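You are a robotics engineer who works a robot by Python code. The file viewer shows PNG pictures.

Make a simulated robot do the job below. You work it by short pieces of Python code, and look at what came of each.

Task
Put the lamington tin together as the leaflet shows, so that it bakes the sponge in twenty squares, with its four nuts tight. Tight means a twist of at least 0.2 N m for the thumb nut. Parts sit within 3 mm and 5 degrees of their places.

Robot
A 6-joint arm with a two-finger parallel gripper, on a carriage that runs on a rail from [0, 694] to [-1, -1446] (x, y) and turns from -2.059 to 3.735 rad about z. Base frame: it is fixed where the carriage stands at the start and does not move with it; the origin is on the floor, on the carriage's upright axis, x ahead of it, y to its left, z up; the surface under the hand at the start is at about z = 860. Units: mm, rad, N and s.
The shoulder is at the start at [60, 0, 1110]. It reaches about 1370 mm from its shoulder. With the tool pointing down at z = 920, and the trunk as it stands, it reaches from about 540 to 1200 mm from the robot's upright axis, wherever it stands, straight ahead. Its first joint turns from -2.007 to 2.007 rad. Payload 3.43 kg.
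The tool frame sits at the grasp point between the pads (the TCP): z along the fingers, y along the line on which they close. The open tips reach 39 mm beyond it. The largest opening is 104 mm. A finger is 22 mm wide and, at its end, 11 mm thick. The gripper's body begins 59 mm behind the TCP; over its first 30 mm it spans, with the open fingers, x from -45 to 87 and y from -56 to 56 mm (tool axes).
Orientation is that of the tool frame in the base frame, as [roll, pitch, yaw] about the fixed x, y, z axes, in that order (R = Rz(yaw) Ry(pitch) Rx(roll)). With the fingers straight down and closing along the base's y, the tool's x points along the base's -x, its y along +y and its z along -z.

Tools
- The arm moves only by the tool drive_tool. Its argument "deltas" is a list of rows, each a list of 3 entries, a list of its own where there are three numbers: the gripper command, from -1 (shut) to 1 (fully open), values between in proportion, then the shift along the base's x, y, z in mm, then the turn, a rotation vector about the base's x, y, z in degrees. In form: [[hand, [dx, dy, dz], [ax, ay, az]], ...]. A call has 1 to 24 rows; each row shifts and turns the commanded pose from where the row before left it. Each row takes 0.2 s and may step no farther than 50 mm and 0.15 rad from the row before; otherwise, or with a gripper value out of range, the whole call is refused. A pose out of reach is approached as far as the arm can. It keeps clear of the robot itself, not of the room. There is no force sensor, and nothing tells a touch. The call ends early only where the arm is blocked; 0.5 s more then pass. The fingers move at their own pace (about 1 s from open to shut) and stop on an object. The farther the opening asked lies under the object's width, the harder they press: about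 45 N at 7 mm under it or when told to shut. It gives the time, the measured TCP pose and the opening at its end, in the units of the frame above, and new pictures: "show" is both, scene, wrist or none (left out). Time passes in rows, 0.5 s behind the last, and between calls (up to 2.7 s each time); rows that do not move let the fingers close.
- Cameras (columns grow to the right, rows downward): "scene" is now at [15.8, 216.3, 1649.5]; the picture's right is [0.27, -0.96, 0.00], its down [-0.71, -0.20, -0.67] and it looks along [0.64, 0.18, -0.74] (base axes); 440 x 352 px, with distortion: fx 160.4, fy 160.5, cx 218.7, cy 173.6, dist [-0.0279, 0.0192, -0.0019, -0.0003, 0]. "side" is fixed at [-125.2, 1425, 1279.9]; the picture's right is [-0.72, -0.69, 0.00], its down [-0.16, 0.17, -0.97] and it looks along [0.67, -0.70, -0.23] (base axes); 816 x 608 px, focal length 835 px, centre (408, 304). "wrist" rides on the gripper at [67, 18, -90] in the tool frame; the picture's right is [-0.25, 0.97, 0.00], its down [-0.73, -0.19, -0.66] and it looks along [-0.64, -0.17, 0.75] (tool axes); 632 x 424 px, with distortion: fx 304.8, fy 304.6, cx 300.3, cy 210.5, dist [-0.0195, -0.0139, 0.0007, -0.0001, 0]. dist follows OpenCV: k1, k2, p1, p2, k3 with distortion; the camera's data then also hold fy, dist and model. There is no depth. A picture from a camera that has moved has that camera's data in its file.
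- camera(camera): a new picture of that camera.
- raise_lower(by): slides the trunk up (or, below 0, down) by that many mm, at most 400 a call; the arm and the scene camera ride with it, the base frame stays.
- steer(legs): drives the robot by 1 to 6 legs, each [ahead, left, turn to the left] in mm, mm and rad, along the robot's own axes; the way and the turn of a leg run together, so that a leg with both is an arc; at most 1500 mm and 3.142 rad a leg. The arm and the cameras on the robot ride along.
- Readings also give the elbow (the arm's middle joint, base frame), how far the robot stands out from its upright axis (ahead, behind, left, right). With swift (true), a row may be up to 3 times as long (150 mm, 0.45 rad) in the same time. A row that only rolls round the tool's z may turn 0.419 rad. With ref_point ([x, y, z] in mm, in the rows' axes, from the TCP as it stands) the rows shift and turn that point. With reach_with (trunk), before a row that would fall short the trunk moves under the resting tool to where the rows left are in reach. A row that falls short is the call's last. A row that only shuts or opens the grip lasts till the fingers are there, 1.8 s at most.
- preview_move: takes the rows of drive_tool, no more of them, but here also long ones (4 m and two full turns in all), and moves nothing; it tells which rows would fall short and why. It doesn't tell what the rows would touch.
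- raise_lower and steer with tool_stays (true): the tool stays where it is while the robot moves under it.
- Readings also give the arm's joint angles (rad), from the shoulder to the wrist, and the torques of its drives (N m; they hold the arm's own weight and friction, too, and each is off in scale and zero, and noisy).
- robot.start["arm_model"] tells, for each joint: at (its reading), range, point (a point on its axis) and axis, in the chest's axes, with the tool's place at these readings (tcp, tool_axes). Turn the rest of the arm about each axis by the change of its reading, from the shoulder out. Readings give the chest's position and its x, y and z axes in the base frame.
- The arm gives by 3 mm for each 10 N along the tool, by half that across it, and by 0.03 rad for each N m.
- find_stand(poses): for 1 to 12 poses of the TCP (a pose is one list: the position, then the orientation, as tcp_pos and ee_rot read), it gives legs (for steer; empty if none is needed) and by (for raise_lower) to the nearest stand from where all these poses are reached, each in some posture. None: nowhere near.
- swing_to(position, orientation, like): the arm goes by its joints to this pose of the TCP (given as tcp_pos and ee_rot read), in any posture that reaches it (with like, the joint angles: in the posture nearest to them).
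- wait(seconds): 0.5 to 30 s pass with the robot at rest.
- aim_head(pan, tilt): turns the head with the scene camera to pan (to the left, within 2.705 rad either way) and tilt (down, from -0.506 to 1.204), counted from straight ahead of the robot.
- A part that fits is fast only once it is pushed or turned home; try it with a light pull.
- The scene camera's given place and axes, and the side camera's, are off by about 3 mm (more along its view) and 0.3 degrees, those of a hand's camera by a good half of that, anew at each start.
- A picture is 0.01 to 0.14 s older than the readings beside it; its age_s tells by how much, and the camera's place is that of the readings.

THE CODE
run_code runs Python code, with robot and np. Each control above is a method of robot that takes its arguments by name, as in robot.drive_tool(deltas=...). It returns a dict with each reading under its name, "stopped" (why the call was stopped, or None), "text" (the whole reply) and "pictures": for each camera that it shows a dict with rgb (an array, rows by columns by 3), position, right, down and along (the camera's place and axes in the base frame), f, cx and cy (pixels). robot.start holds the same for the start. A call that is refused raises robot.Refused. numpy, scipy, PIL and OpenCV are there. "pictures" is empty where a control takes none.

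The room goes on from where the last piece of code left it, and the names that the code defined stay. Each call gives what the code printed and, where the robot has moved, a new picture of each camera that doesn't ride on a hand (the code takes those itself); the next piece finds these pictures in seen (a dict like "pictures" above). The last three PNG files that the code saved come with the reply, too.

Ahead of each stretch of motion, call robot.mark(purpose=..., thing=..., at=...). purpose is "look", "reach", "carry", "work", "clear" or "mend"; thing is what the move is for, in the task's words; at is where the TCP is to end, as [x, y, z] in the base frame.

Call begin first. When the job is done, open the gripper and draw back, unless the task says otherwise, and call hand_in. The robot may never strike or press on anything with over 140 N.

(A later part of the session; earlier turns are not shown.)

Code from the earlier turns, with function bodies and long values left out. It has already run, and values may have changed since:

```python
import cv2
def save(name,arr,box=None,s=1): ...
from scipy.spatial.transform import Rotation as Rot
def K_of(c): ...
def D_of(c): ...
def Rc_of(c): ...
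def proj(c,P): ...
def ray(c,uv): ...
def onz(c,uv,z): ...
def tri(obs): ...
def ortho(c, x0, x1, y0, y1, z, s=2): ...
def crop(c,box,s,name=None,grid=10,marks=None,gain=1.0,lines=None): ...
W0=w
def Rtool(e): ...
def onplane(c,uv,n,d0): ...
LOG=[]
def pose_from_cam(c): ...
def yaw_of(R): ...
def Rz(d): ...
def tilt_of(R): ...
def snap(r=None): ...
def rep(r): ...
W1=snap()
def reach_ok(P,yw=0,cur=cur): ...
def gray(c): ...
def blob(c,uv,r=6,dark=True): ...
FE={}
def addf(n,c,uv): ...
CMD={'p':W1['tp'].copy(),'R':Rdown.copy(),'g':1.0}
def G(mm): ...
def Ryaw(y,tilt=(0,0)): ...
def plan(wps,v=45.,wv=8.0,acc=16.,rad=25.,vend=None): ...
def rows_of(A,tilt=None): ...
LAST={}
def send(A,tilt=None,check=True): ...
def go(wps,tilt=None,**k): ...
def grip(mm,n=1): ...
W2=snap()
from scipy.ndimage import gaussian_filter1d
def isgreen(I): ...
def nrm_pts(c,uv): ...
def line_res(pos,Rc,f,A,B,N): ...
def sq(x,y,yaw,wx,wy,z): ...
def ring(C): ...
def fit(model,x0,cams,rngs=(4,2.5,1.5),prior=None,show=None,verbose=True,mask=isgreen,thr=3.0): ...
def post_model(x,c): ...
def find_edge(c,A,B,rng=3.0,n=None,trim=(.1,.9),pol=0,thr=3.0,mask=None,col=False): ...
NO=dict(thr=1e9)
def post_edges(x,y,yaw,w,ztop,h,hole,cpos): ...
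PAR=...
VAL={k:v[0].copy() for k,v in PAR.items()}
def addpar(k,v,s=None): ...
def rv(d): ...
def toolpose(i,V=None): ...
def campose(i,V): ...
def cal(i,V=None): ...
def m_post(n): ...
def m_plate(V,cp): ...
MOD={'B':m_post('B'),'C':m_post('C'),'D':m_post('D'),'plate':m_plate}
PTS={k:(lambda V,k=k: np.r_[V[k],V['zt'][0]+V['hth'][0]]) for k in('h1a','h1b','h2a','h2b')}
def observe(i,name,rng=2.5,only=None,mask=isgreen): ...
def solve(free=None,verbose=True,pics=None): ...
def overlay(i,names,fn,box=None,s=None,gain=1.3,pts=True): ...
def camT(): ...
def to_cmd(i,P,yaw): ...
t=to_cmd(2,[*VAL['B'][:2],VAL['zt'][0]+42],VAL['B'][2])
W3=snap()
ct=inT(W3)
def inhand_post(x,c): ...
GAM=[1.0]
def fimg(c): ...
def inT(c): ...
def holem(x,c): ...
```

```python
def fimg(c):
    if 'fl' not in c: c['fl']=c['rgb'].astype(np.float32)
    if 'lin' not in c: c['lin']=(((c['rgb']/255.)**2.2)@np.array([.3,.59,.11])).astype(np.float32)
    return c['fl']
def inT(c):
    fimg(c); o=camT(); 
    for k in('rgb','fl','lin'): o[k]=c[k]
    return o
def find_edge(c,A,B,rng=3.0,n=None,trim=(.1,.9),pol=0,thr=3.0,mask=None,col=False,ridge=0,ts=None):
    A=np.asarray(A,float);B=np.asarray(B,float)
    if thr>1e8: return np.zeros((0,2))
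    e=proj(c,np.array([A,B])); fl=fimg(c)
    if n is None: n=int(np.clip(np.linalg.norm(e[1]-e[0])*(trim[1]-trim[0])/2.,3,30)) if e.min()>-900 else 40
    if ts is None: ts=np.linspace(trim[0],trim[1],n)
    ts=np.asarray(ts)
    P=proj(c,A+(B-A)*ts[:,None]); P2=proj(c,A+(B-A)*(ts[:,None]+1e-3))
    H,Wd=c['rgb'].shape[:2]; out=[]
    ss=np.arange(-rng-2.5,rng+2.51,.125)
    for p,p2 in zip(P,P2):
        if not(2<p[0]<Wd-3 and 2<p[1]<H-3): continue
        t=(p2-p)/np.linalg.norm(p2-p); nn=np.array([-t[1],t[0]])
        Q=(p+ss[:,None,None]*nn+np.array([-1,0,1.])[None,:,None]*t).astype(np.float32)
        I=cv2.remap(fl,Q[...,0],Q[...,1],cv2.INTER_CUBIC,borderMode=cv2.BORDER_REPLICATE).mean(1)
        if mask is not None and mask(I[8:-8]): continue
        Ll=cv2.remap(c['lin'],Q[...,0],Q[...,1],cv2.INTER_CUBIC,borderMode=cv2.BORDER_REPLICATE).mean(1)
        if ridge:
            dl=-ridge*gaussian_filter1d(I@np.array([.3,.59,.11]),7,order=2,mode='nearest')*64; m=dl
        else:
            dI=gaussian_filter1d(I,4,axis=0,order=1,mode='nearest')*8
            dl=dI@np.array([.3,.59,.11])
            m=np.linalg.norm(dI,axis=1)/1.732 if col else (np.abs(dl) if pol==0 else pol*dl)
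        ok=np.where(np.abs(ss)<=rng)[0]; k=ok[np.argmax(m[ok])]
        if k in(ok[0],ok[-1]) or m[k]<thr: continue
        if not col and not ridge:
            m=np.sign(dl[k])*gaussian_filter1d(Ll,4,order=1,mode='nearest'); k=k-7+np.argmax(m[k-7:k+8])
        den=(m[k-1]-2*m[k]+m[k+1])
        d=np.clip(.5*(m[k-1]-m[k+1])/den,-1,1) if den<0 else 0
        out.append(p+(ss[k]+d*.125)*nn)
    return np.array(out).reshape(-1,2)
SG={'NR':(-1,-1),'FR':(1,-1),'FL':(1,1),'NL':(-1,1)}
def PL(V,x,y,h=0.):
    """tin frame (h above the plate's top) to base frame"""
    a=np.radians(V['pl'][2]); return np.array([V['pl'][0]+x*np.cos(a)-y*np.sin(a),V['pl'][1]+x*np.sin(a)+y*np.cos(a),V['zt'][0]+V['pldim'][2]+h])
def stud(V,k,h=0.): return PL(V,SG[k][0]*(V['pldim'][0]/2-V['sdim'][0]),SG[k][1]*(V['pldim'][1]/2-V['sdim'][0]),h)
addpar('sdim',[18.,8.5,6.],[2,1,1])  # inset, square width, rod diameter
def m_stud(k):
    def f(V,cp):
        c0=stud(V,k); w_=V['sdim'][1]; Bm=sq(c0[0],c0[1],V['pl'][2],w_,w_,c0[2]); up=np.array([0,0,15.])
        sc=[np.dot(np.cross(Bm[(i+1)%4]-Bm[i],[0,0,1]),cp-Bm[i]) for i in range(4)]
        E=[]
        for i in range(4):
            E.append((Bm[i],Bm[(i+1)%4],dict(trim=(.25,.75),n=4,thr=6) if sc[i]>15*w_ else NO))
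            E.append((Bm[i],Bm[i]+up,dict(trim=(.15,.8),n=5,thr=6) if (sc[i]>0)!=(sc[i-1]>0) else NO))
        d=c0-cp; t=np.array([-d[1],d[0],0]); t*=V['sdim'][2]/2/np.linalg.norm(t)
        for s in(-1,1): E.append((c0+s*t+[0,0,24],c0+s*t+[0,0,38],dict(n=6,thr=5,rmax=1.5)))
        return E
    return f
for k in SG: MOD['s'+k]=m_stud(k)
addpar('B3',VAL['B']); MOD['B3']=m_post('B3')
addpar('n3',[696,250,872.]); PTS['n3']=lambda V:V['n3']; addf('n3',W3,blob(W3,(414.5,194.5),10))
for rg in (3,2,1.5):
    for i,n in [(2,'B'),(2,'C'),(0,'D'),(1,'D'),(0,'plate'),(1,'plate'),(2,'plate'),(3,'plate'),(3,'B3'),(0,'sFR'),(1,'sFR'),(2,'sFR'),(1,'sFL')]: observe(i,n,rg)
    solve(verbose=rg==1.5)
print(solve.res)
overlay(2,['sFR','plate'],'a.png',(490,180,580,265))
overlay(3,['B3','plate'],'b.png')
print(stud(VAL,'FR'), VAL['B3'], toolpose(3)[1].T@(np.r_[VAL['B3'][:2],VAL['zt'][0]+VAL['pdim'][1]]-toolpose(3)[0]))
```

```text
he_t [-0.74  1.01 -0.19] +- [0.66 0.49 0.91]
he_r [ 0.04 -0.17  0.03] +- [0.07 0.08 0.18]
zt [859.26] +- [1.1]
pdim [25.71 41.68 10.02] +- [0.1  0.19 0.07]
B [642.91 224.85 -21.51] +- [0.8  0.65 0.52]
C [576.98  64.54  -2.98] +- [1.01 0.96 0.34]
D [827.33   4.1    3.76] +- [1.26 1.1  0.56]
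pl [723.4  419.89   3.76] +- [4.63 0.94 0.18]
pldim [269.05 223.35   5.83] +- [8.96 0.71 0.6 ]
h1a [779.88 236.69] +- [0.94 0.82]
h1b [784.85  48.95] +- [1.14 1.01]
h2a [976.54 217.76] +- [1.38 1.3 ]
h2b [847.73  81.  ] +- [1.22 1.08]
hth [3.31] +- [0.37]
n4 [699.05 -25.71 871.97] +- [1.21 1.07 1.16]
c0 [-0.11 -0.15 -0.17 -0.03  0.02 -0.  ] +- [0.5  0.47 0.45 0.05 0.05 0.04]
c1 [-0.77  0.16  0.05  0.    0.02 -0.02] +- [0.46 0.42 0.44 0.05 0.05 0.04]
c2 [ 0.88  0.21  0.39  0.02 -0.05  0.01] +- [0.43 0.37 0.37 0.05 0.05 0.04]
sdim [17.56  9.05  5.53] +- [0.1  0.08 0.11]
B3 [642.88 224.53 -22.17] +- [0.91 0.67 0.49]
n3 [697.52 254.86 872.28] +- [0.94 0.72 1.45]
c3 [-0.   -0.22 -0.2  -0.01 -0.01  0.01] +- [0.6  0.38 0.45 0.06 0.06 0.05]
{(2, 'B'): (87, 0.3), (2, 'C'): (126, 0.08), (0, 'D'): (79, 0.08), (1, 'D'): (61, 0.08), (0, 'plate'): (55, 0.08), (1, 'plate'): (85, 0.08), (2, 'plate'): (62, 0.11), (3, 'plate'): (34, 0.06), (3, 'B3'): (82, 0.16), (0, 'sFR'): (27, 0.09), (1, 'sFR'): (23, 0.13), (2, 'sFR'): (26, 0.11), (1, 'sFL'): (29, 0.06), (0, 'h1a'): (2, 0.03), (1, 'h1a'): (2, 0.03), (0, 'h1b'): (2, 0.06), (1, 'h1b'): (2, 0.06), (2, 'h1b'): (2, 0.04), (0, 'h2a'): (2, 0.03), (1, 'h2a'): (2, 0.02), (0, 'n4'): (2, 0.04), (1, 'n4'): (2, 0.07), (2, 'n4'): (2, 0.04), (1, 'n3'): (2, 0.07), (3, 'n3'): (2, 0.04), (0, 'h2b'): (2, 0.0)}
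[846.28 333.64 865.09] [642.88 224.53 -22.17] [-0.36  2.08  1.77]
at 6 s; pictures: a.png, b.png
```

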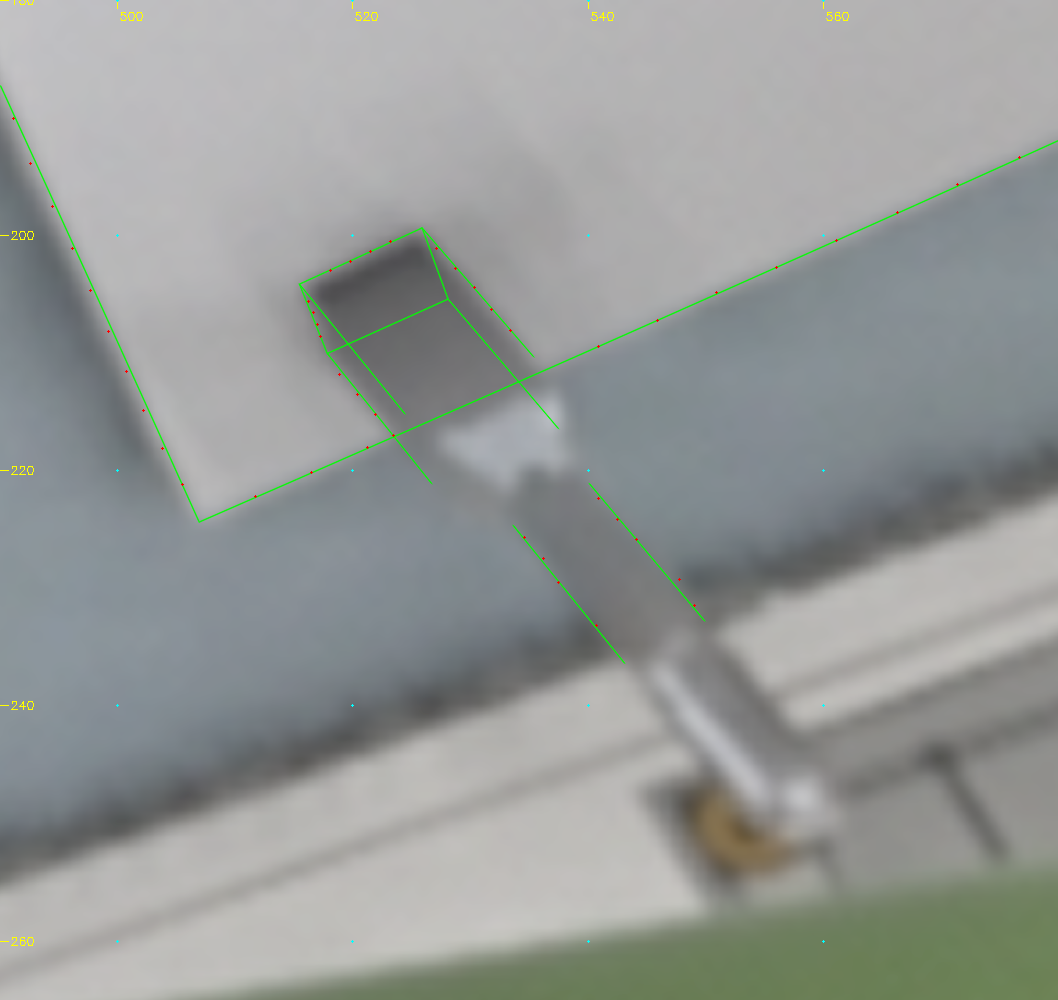

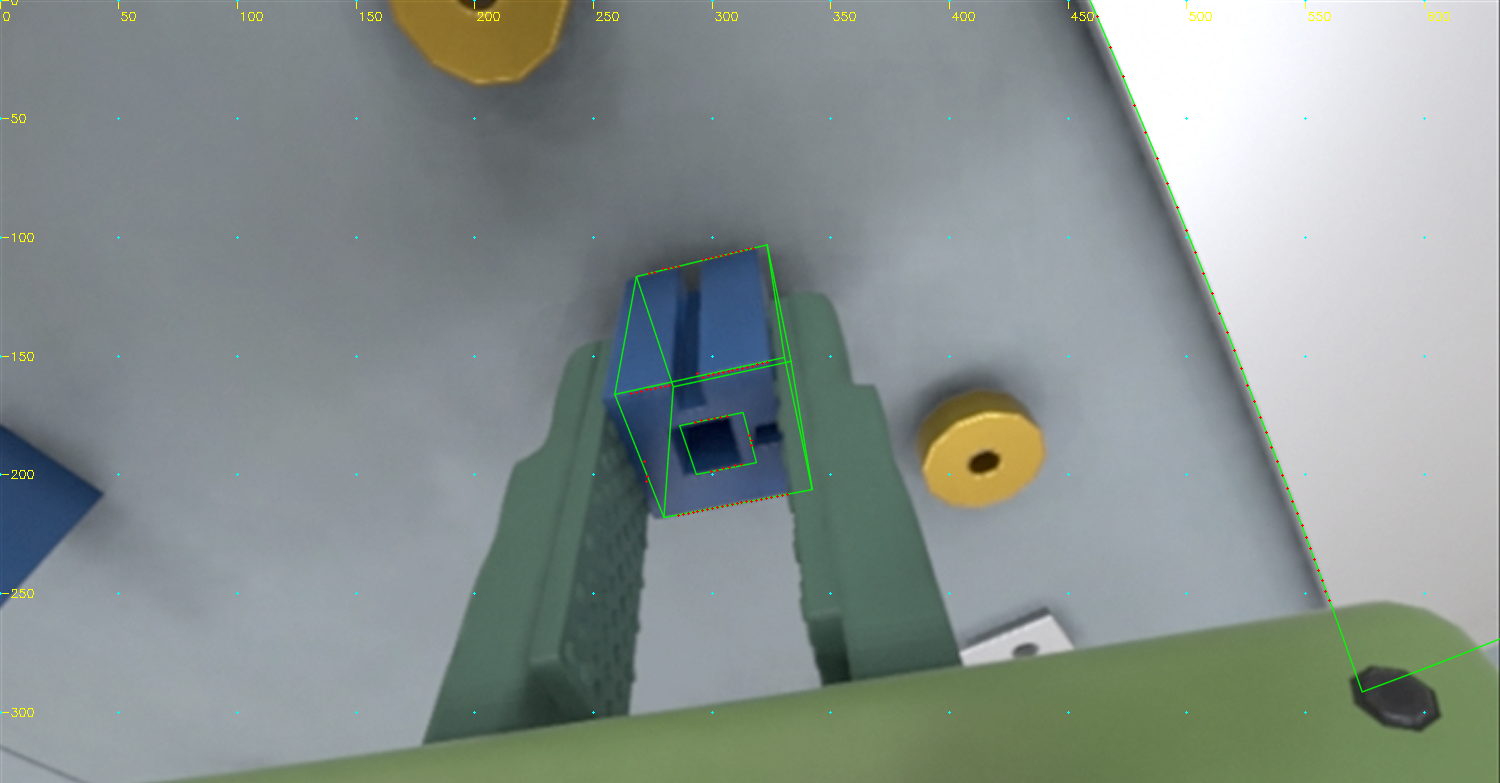

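```python
addpar('B3',[642.3,222.7,-21.5])
for rg in (3,2,1.5):
    observe(3,'B3',rg,only=[0,1,3,6,9,10,12,13,14,15]); solve(verbose=False)
def in_tool(i,P): 
    p,R=toolpose(i); return R.T@(np.asarray(P)-p)
print(VAL['B3'],in_tool(3,np.r_[VAL['B3'][:2],VAL['zt'][0]+VAL['pdim'][1]]),solve.res[(3,'B3')],VAL['pdim'])
print(*tri([(cal(0),(550.5,130)),(cal(1),(371.7,168)),(cal(2),(558,248.5))]))
HIST=[]
def hist(c):
    p,R=toolpose(c['id']); e=np.r_[p-CMD['p'],yaw_of(R)-CMD['yaw'],tilt_of(R)[:2]]; HIST.append((c['id'],CMD['p'].copy(),CMD['yaw'],e)); print('actual-cmd',e)
hist(W3)
s=stud(VAL,'FR'); yw=VAL['pl'][2]
robot.mark(purpose='carry',thing='corner post',at=[s[0]-.7,s[1],909])
go([(CMD['p'][0],CMD['p'][1],975,CMD['yaw'],None),(s[0]-.7,s[1],975,yw,None)],rad=40)
W4=snap()
save('a.png',W4['rgb'],None,2.4)
```

```text
[642.15 222.62 -21.77] [-0.39  0.04  1.81] (105, 0.15) [25.69 41.7  10.07]
[847.1  333.68 917.85] [array([0.27, 0.5 ]), array([ 0.03, -0.46]), array([-0.47,  0.02])]
actual-cmd [-0.68 -0.07  0.66 -0.18  0.18 -0.05]
10 rows; cmd [845.61 333.66 975.  ] yaw 3.76
t 8.6 tcp [846.0, 334.3, 976.0] yaw 3.47 tilt [-0.1   0.11 -0.  ] gap 26.0 stop None tq [0.4, -48.63, 0.24, -10.6, -0.37, -0.36, -0.31]
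pic 4 tool by cam [846.16 332.68 974.1 ] yaw 3.62 tilt [-0.05  0.01 -0.  ]
at 9 s; pictures: scene, side, a.png
```

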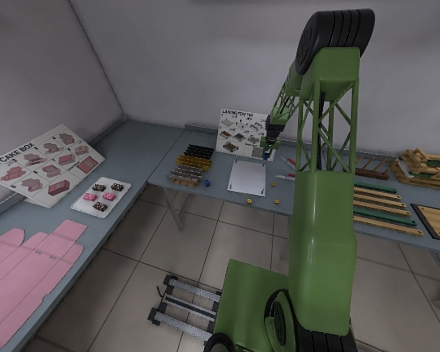

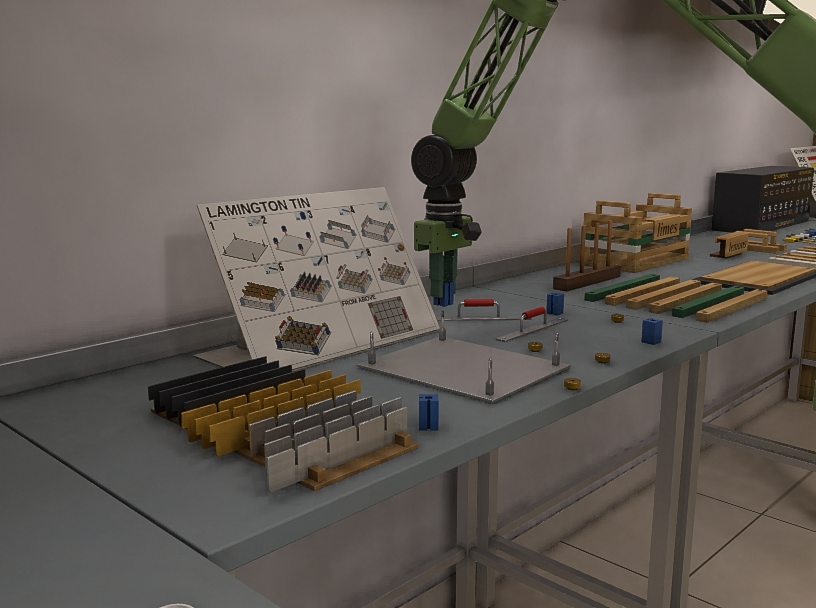

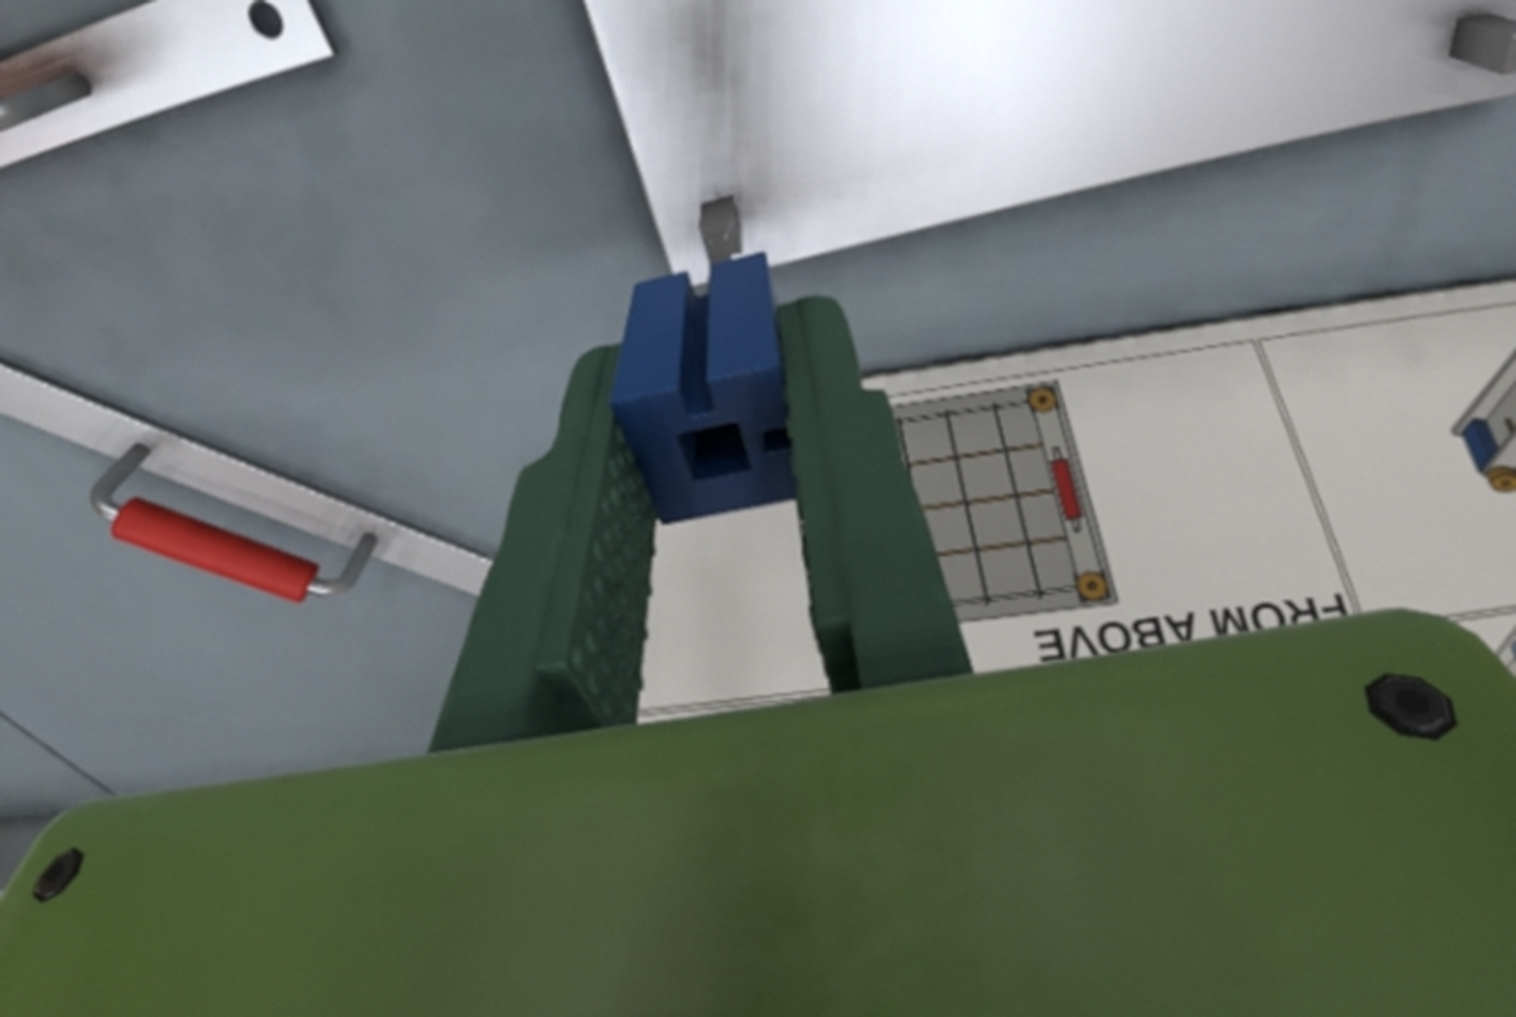

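```python
def setprior(c,r):
    R=Rtool(r['ee_rot']); d=np.r_[np.array(r['tcp_pos'])-c['tp'],np.degrees(Rot.from_matrix(R@c['tR'].T).as_rotvec())]/2
    addpar('c%d'%c['id'],d,[.45,.45,.45,.06,.06,.06])
setprior(W0,robot.start); setprior(W1,dict(tcp_pos=[703.9,284.5,1125.9],ee_rot=[3.141,-0.001,3.141]))
setprior(W4,LAST['r'])
def snap():
    c=robot.camera(camera='wrist')['pictures']['wrist']
    c['tp'],c['tR']=pose_from_cam(c); LOG.append(c); c['id']=len(LOG)-1; setprior(c,LAST['r']); c['cmd']=np.r_[CMD['p'],CMD['yaw']]; c['r']=LAST['r']
    print('pic',c['id'],'tool by cam',c['tp'],'yaw %.2f'%yaw_of(c['tR']),'tilt',tilt_of(c['tR']))
    return c
def isblue(I): return (I[:,2]-I[:,0]>35).any() or isgreen(I)
addf('h1a',W4,blob(W4,(111,8),11))
del FE['h1a'][4]
for rg in (4,2,1.5):
    for n in ('plate','sFR','sFL'): observe(4,n,rg,mask=isblue)
    solve(verbose=['he_t','he_r','zt','pl','pldim','sdim','c4','c3','c2'] if rg==1.5 else False)
print({k:v for k,v in solve.res.items() if k[0]==4}); hist(W4)
print('stud in tool',in_tool(4,stud(VAL,'FR',0)),in_tool(4,stud(VAL,'FR',53)),'post in tool',in_tool(3,np.r_[VAL['B3'][:2],VAL['zt'][0]]))
overlay(4,['plate','sFR','sFL'],'a.png')
```

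```text
he_t [-0.57  1.11 -0.23] +- [0.64 0.48 0.9 ]
he_r [ 0.12 -0.21  0.07] +- [0.06 0.07 0.12]
zt [859.05] +- [1.03]
pl [724.34 420.28   3.75] +- [4.55 0.73 0.12]
pldim [269.06 223.8    5.38] +- [8.96 0.51 0.56]
c2 [ 1.2   0.44  0.26  0.04 -0.05  0.01] +- [0.37 0.34 0.32 0.05 0.05 0.04]
sdim [17.49  9.08  5.54] +- [0.07 0.05 0.1 ]
c3 [-0.01 -0.17 -0.23 -0.01 -0.01  0.02] +- [0.6  0.35 0.38 0.06 0.06 0.05]
c4 [-0.63  0.7   0.83 -0.06  0.07 -0.07] +- [0.37 0.36 0.32 0.05 0.06 0.04]
{(4, 'plate'): (59, 0.1), (4, 'sFR'): (20, 0.12), (4, 'sFL'): (15, 0.14)}
actual-cmd [-0.08 -0.28 -0.07 -0.21 -0.11  0.08]
stud in tool [ -1.95   0.44 110.49] [-1.87  0.34 57.49] post in tool [-0.43 -0.21 43.62]
at 9 s; pictures: a.png
```

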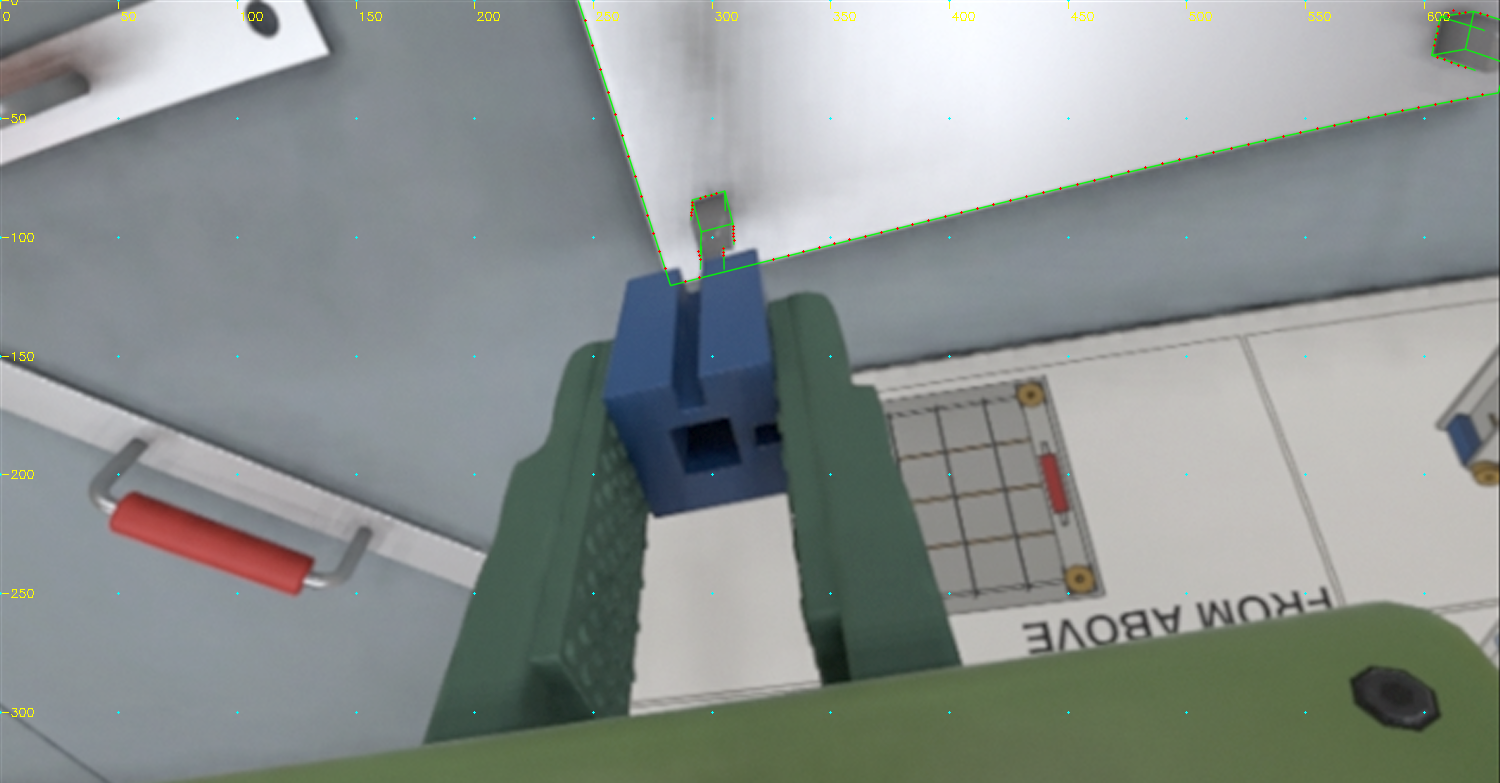

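```python
HP=in_tool(3,np.r_[VAL['B3'][:2],VAL['zt'][0]])   # post's bottom centre in the tool frame
yw=VAL['pl'][2]
t=to_cmd(4,stud(VAL,'FR',0)-Ryaw(yw)@HP,yw); print(t)
robot.mark(purpose='carry',thing='corner post',at=list(t[:3]))
go([(t[0],t[1],966,t[3],None,12),(t[0],t[1],t[2]+27,t[3],None,14)],rad=4)
W5=snap()
for rg in (4,2,1.5):
    for n in ('plate',): observe(5,n,rg,mask=isblue)
    solve(verbose=['he_t','he_r','zt','pl','pldim','sdim','c5'] if rg==1.5 else False)
hist(W5); print('stud in tool',in_tool(5,stud(VAL,'FR',0)),HP)
overlay(5,['plate','sFR','sFL'],'a.png')
```

```text
[846.94 334.19 908.13   3.96]
4 rows; cmd [846.94 334.19 935.13] yaw 3.96
t 9.8 tcp [848.0, 335.4, 934.4] yaw 3.99 tilt [-0.04  0.05 -0.  ] gap 26.0 stop None tq [-0.48, -49.14, -0.45, -9.73, -0.42, -0.35, -0.29]
pic 5 tool by cam [847.37 333.51 934.38] yaw 4.06 tilt [-0.04 -0.06  0.  ]
he_t [-0.5   1.13 -0.24] +- [0.64 0.48 0.9 ]
he_r [ 0.11 -0.22  0.07] +- [0.06 0.07 0.11]
zt [859.] +- [1.03]
pl [724.53 420.48   3.74] +- [4.55 0.68 0.11]
pldim [269.07 223.95   5.37] +- [8.96 0.49 0.56]
sdim [17.51  9.08  5.54] +- [0.07 0.05 0.1 ]
c5 [ 0.04  0.77 -0.1  -0.01  0.07 -0.01] +- [0.33 0.3  0.42 0.06 0.06 0.05]
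actual-cmd [ 0.48  0.09 -0.85  0.08 -0.05  0.01]
stud in tool [-0.04 -0.37 69.9 ] [-0.43 -0.21 43.62]
at 10 s; pictures: scene, side, a.png
```

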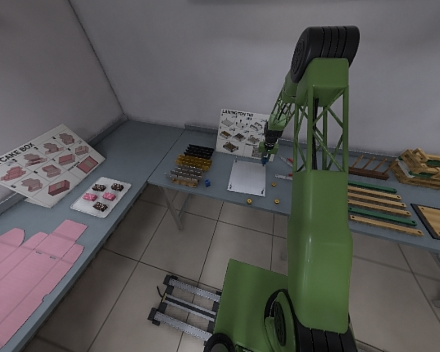

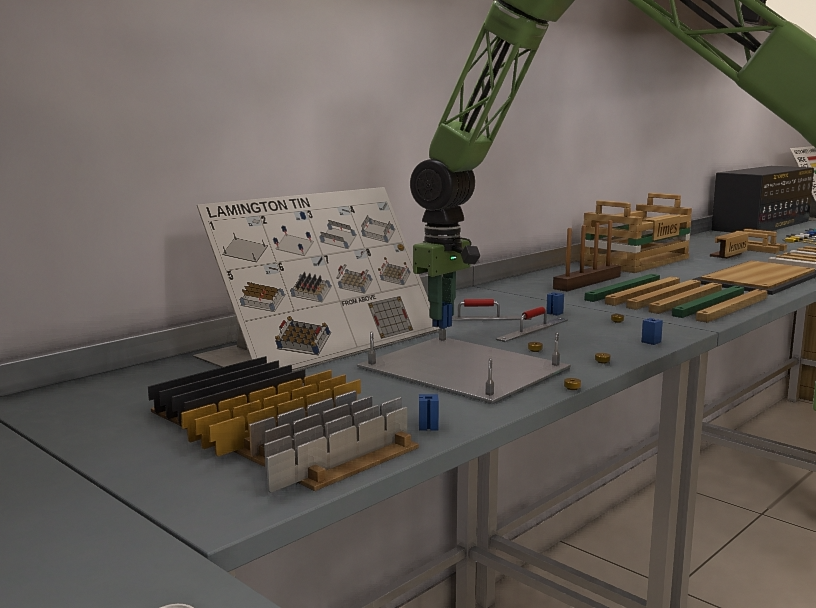

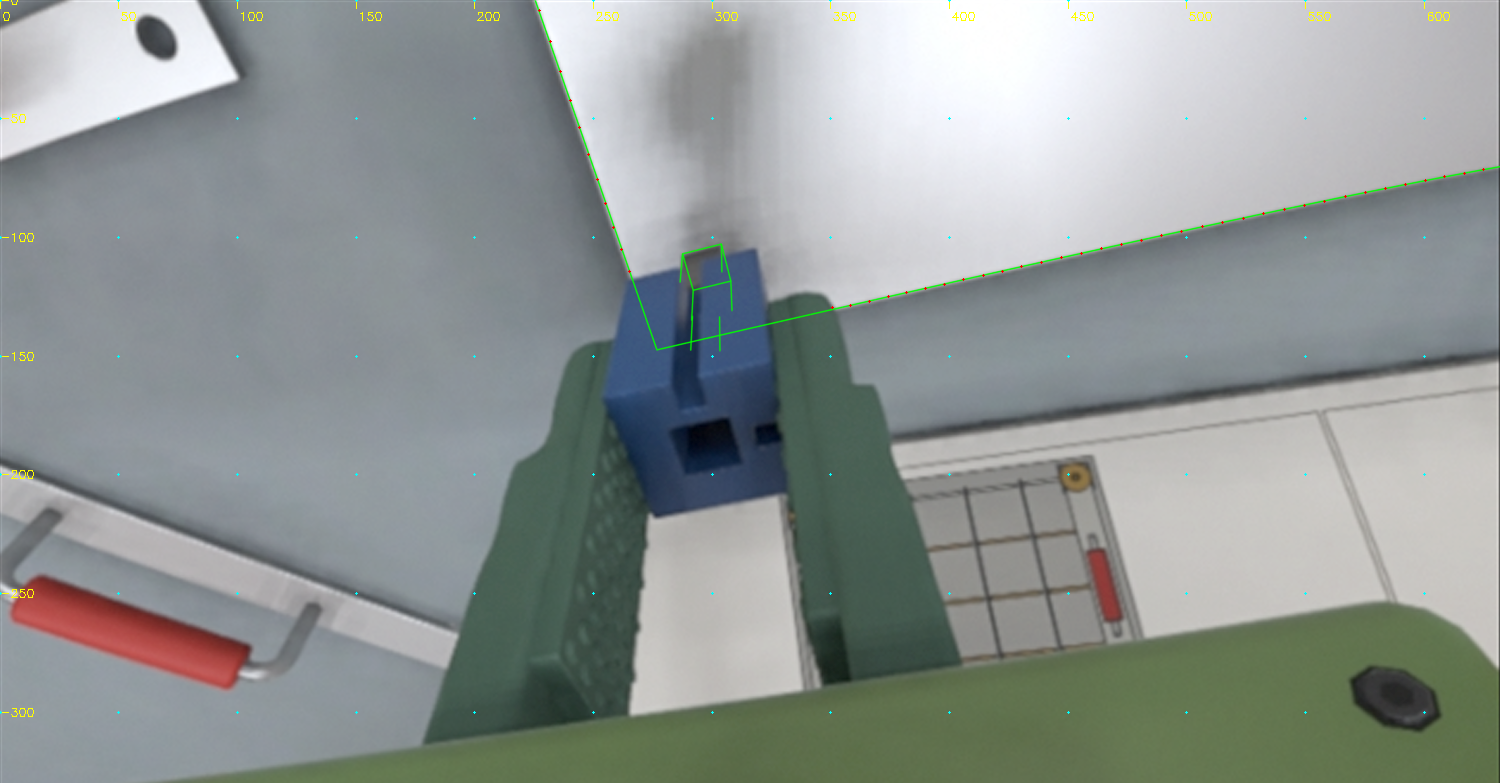

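```python
yw=VAL['pl'][2]
t=to_cmd(5,stud(VAL,'FR',0)-Ryaw(yw)@HP,yw); print(t)
go([(t[0],t[1],t[2]-.8,t[3],None,10)])
W6=snap()
def locate(c,names,mask=isblue,rgs=(4,2,1.5),full=False):
    for rg in rgs:
        for n in names: observe(c['id'],n,rg,mask=mask)
        solve(free=None if full else ['c%d'%c['id']],verbose=False,pics=None if full else [c['id']])
    print({k[1]:v for k,v in solve.res.items() if k[0]==c['id']}); hist(c)
locate(W6,['plate']); print('stud in tool',in_tool(6,stud(VAL,'FR',0)),HP)
overlay(6,['plate','sFR'],'a.png')
```

```text
[846.56 333.94 908.85   3.66]
4 rows; cmd [846.56 333.94 908.05] yaw 3.66
t 10.8 tcp [845.8, 334.9, 909.3] yaw 3.59 tilt [-0.16  0.11  0.  ] gap 26.0 stop None tq [-3.7, -46.99, -0.51, -8.98, -0.13, -0.33, -0.24]
pic 6 tool by cam [847.16 333.48 909.09] yaw 3.43 tilt [-0.3  -0.01  0.  ]
{'plate': (39, 0.07)}
actual-cmd [ 0.12  0.36  1.25 -0.14 -0.22  0.04]
stud in tool [-0.82 -0.32 44.92] [-0.43 -0.21 43.62]
at 11 s; pictures: scene, side, a.png
```

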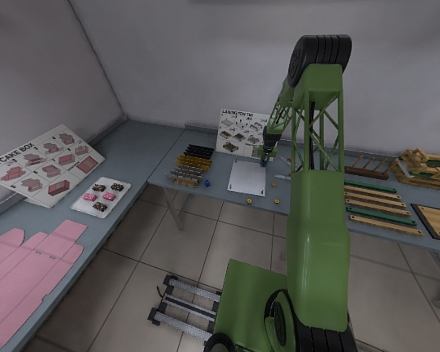

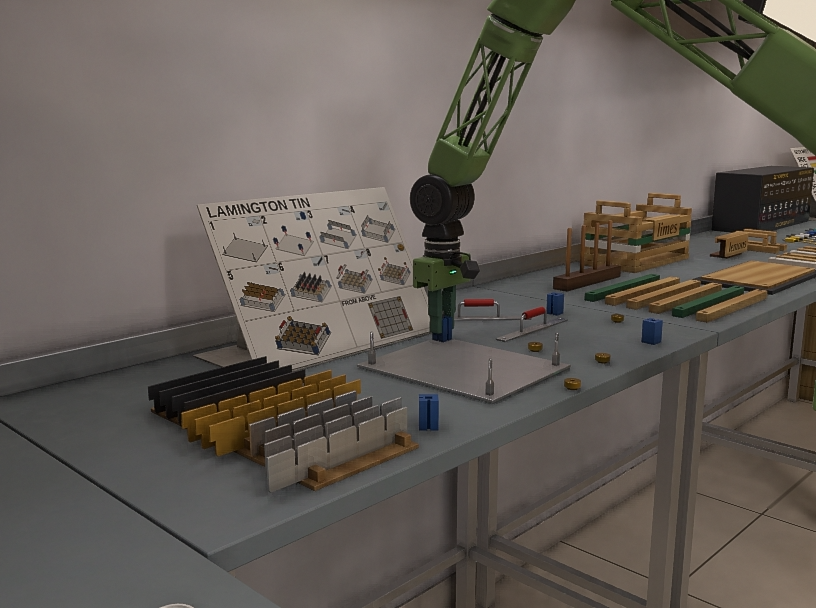

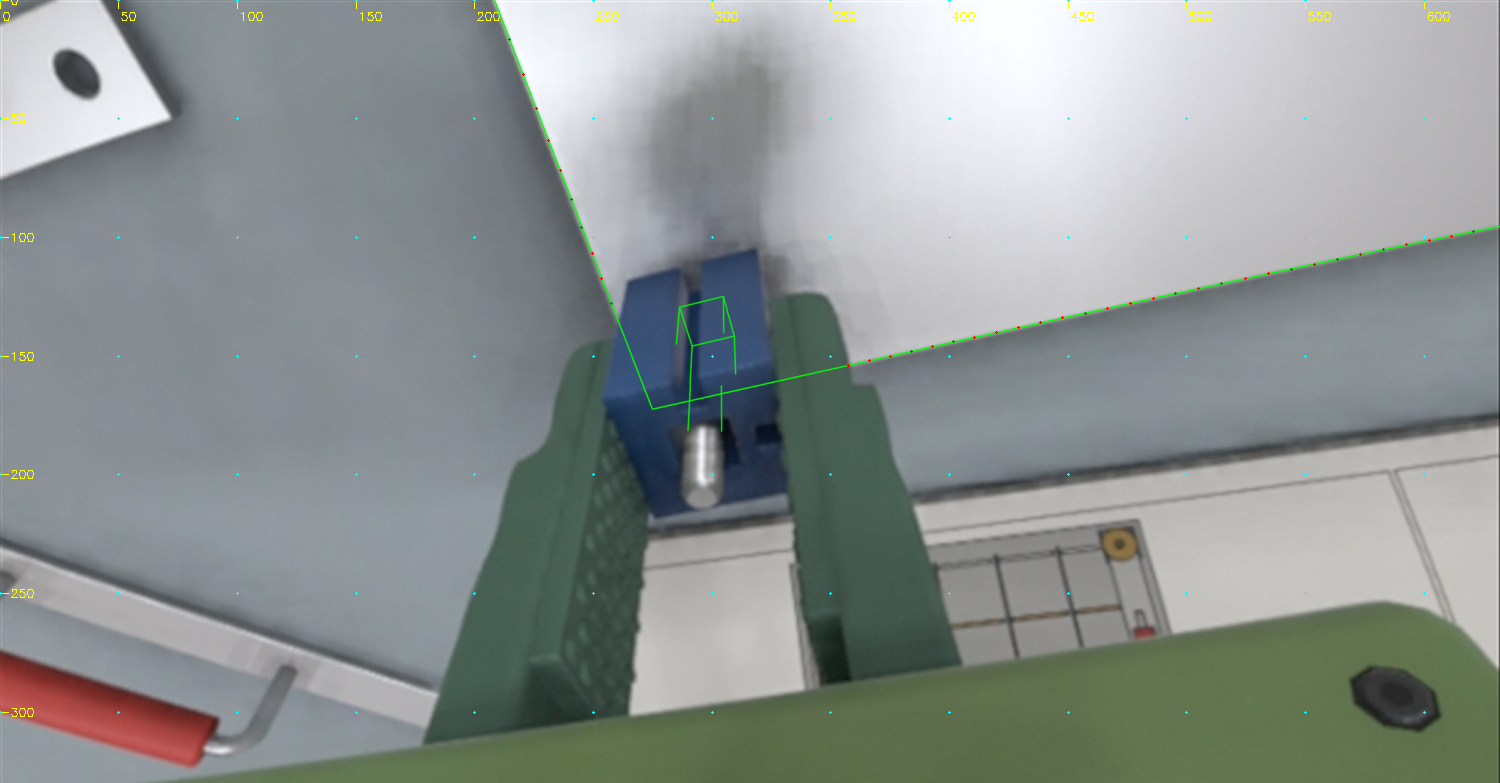

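```python
robot.mark(purpose='clear',thing='corner post',at=[CMD['p'][0],CMD['p'][1],965])
grip(44)
W7=snap(); locate(W7,['plate'])
D=VAL['D']; zg=VAL['zt'][0]+43.3
robot.mark(purpose='reach',thing='corner post',at=[D[0],D[1],zg])
go([(CMD['p'][0],CMD['p'][1],972,CMD['yaw'],44,30),(D[0],D[1],972,D[2],48),(D[0],D[1],948,D[2],48,25)],rad=[22,24])
W8=snap(); addpar('c8',PAR['c8'][0],PAR['c8'][1])
addpar('D8',VAL['D']); MOD['D8']=m_post('D8')
for rg in (6,3,1.5):
    observe(8,'D8',rg); solve(free=['D8'],pics=[8],verbose=False)
print(VAL['D8'],VAL['D'],solve.res); hist(W8)
crop(W7,(230,80,370,240),6,'a.png',20,gain=1.4)
overlay(8,['D8'],'b.png')
```

```text
1 rows; cmd [846.56 333.94 908.05] yaw 3.66
t 11.9 tcp [846.2, 335.0, 907.1] yaw 3.59 tilt [-0.15 -0.01 -0.  ] gap 44.1 stop None tq [-0.77, -50.15, -0.74, -9.73, -0.38, -0.43, -0.17]
pic 7 tool by cam [846.3  335.62 906.88] yaw 3.50 tilt [-0.25 -0.1  -0.  ]
{'plate': (38, 0.04)}
actual-cmd [-0.13  1.46 -0.96 -0.11 -0.2  -0.06]
12 rows; cmd [828.01   3.48 948.  ] yaw 3.70
t 14.7 tcp [827.6, 3.2, 948.7] yaw 3.59 tilt [ 0.27 -0.1   0.  ] gap 48.1 stop None tq [-2.02, -47.18, -0.99, -10.32, -0.59, -0.36, -0.41]
pic 8 tool by cam [827.55   3.55 946.01] yaw 3.67 tilt [ 0.28 -0.23  0.  ]
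[828.07   3.59   3.54] [828.01   3.48   3.7 ] {(8, 'D8'): (89, 0.1)}
actual-cmd [-0.44 -0.1  -0.65 -0.07  0.27 -0.16]
at 15 s; pictures: scene, side, a.png, b.png
```

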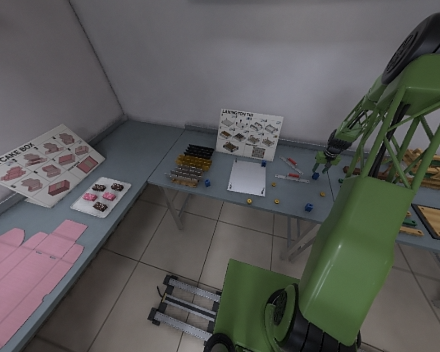

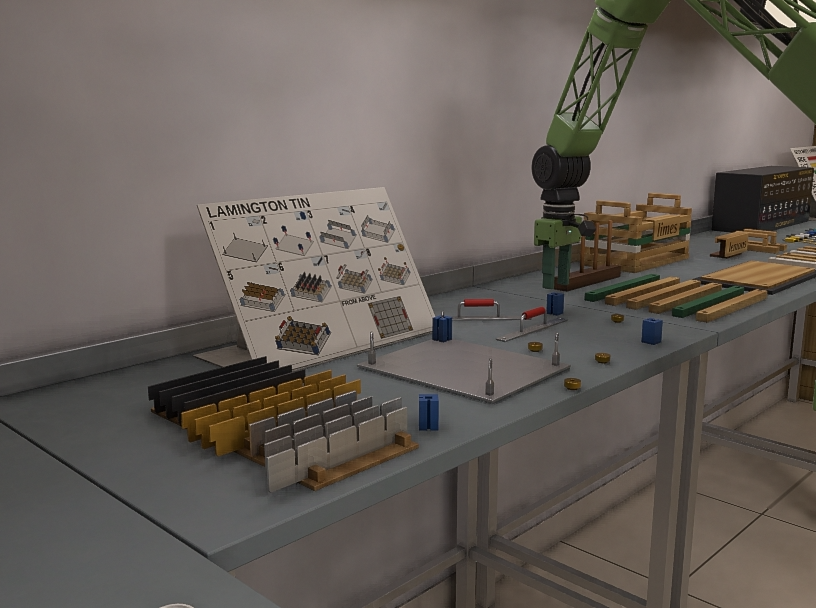

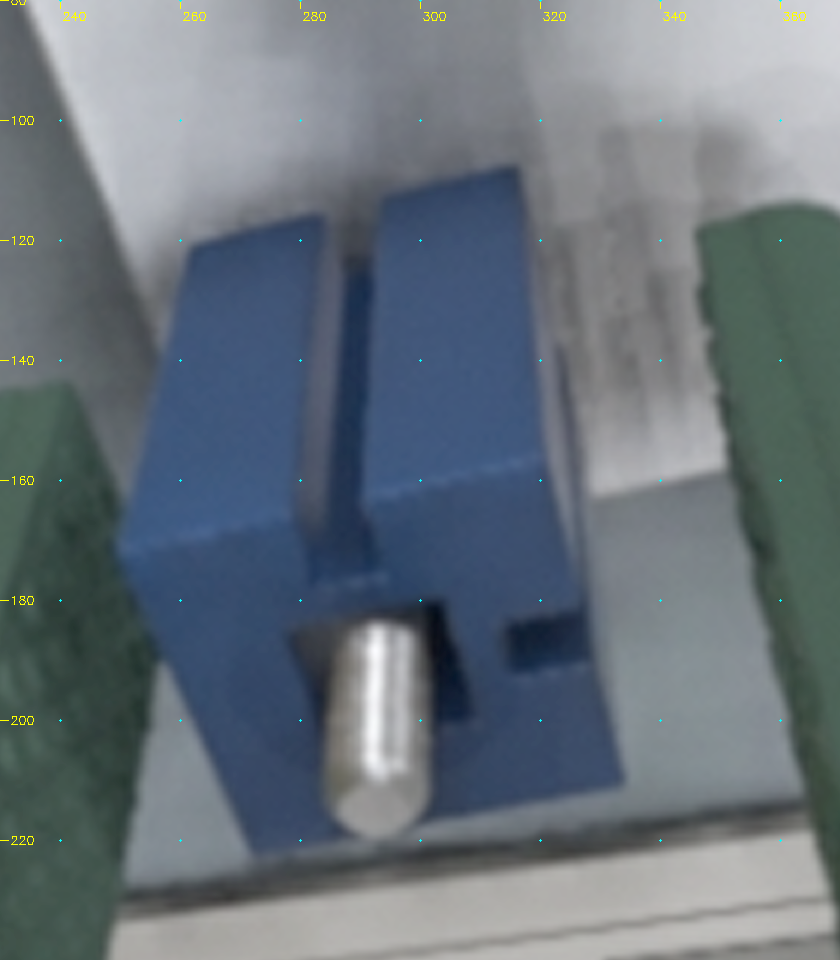

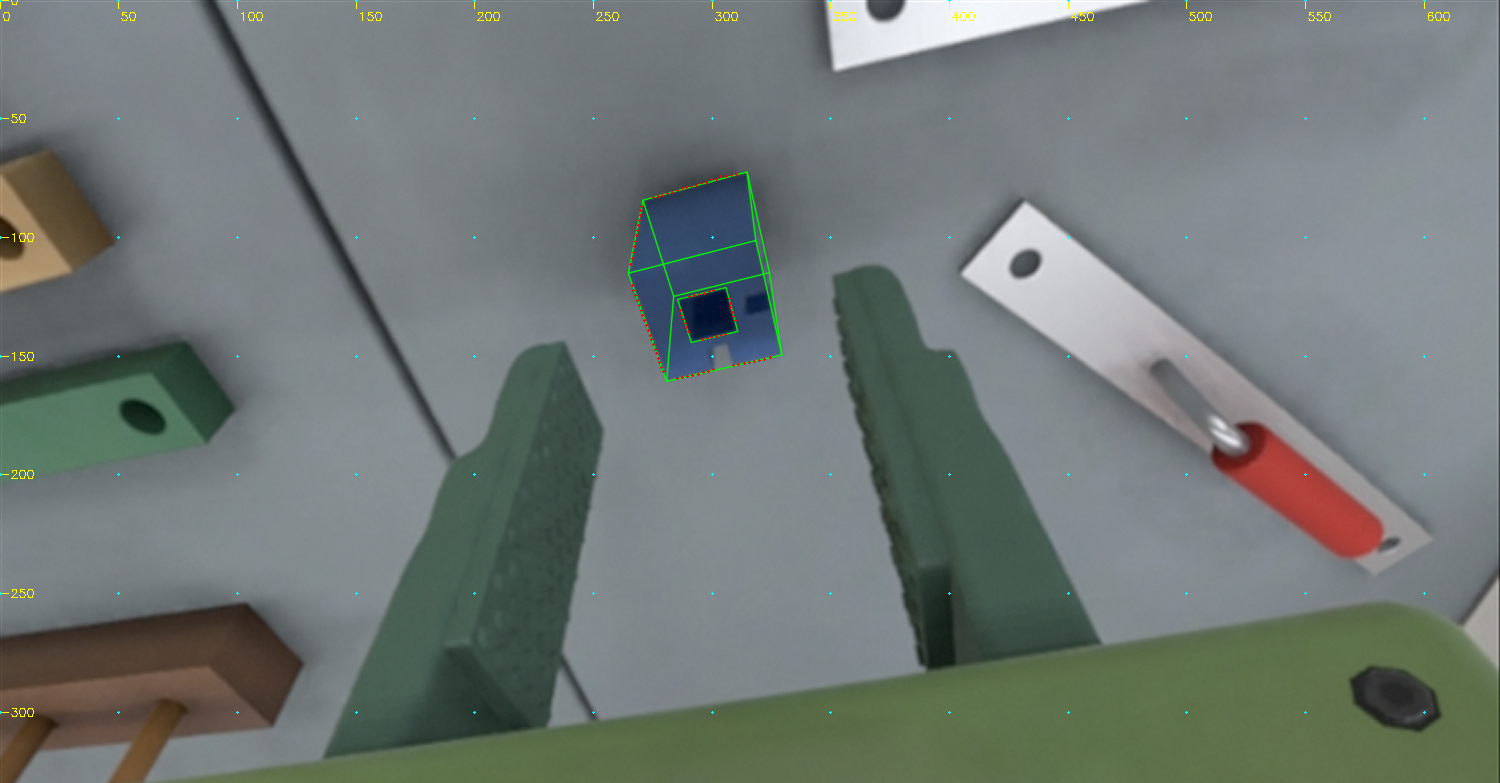

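```python
D=VAL['D8']; t=to_cmd(8,[D[0]-.3,D[1],zg-.5],D[2]); print(t)
go([(t[0],t[1],t[2],t[3],46,25)])
grip(0)
W9=snap()
def held_post(c,groove_near,show=None):
    ct=inT(c)
    def mdl(x,c_):
        x=np.r_[x,25.8,10.05,41.8]
        T=[np.array([x[0],x[1],x[2]])+Rz(x[3])@np.array([sx,sy,0])*x[4]/2 for sx,sy in((-1,-1),(1,-1),(1,1),(-1,1))]
        Hh=[np.array([x[0],x[1],x[2]])+Rz(x[3])@np.array([sx,sy,0])*x[5]/2 for sx,sy in((-1,-1),(1,-1),(1,1),(-1,1))]
        d=np.array([0,0,x[6]]); E=[]
        for tr in((.05,.33),(.67,.95)): E+=[(T[3],T[0],dict(trim=tr)),(T[1],T[2],dict(trim=tr)),(T[1]+d,T[2]+d,dict(trim=tr))]
        E+=[(T[1],T[1]+d,dict(trim=(.6,.95))),(T[2],T[2]+d,dict(trim=(.6,.95)))]
        return E+[(a,b,dict(trim=(.2,.8))) for a,b in ring(Hh)]
    x=fit(mdl,[-.4,0,1.8,0],[ct],rngs=(5,2.5,1.5),prior=[5,5,3,5],show=show,thr=2)
    return np.array([x[0],x[1],x[2]+41.8]),x[3]
print(held_post(W3,1),held_post(W4,1),held_post(W9,0,'a.png'))
print('height by arm',toolpose(9)[0][2]-VAL['zt'][0])
addpar('pldim',[269.,224,5.4],[9,9,2])
s=stud(VAL,'NR'); yw=VAL['pl'][2]; print(s)
robot.mark(purpose='carry',thing='corner post',at=[s[0],s[1],909])
go([(CMD['p'][0],CMD['p'][1],975,CMD['yaw'],None),(s[0],s[1],975,yw,None)],rad=40)
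W10=snap()
save('b.png',W10['rgb'],None,2.4)
```

```text
[828.2    3.69 902.45   3.61]
4 rows; cmd [828.2    3.69 902.45] yaw 3.61
t 15.9 tcp [828.6, 5.2, 904.0] yaw 3.59 tilt [ 0.27 -0.1   0.  ] gap 45.9 stop None tq [-1.23, -49.55, -1.18, -8.73, -0.41, -0.49, -0.43]
1 rows; cmd [828.2    3.69 902.45] yaw 3.61
t 16.6 tcp [828.7, 5.2, 903.8] yaw 3.59 tilt [ 0.27 -0.1   0.  ] gap 26.3 stop None tq [-1.21, -49.19, -0.94, -8.88, -0.43, -0.59, -0.33]
pic 9 tool by cam [826.67   5.26 902.43] yaw 3.70 tilt [ 0.32 -0.17 -0.  ]
fit [-0.63 -0.08  2.09  0.33] n 92 med res 0.27
fit [-0.7  -0.09  2.17  0.6 ] n 96 med res 0.18
fit [-0.83 -0.12  2.67 -0.13] n 95 med res 0.24
(array([-0.63, -0.08, 43.89]), np.float64(0.33411387439134815)) (array([-0.7 , -0.09, 43.97]), np.float64(0.6049101939609101)) (array([-0.83, -0.12, 44.47]), np.float64(-0.13417596128028458))
height by arm 44.11236434160605
[613.96 318.56 864.4 ]
13 rows; cmd [613.96 318.56 975.  ] yaw 3.74
t 19.7 tcp [614.3, 318.0, 976.6] yaw 3.59 tilt [-0.11  0.22 -0.  ] gap 26.3 stop None tq [-1.37, -38.12, -0.45, -4.51, -0.58, -0.55, -0.26]
pic 10 tool by cam [613.72 317.17 975.82] yaw 3.63 tilt [-0.07  0.17 -0.  ]
at 20 s; pictures: scene, side, a.png, b.png
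```

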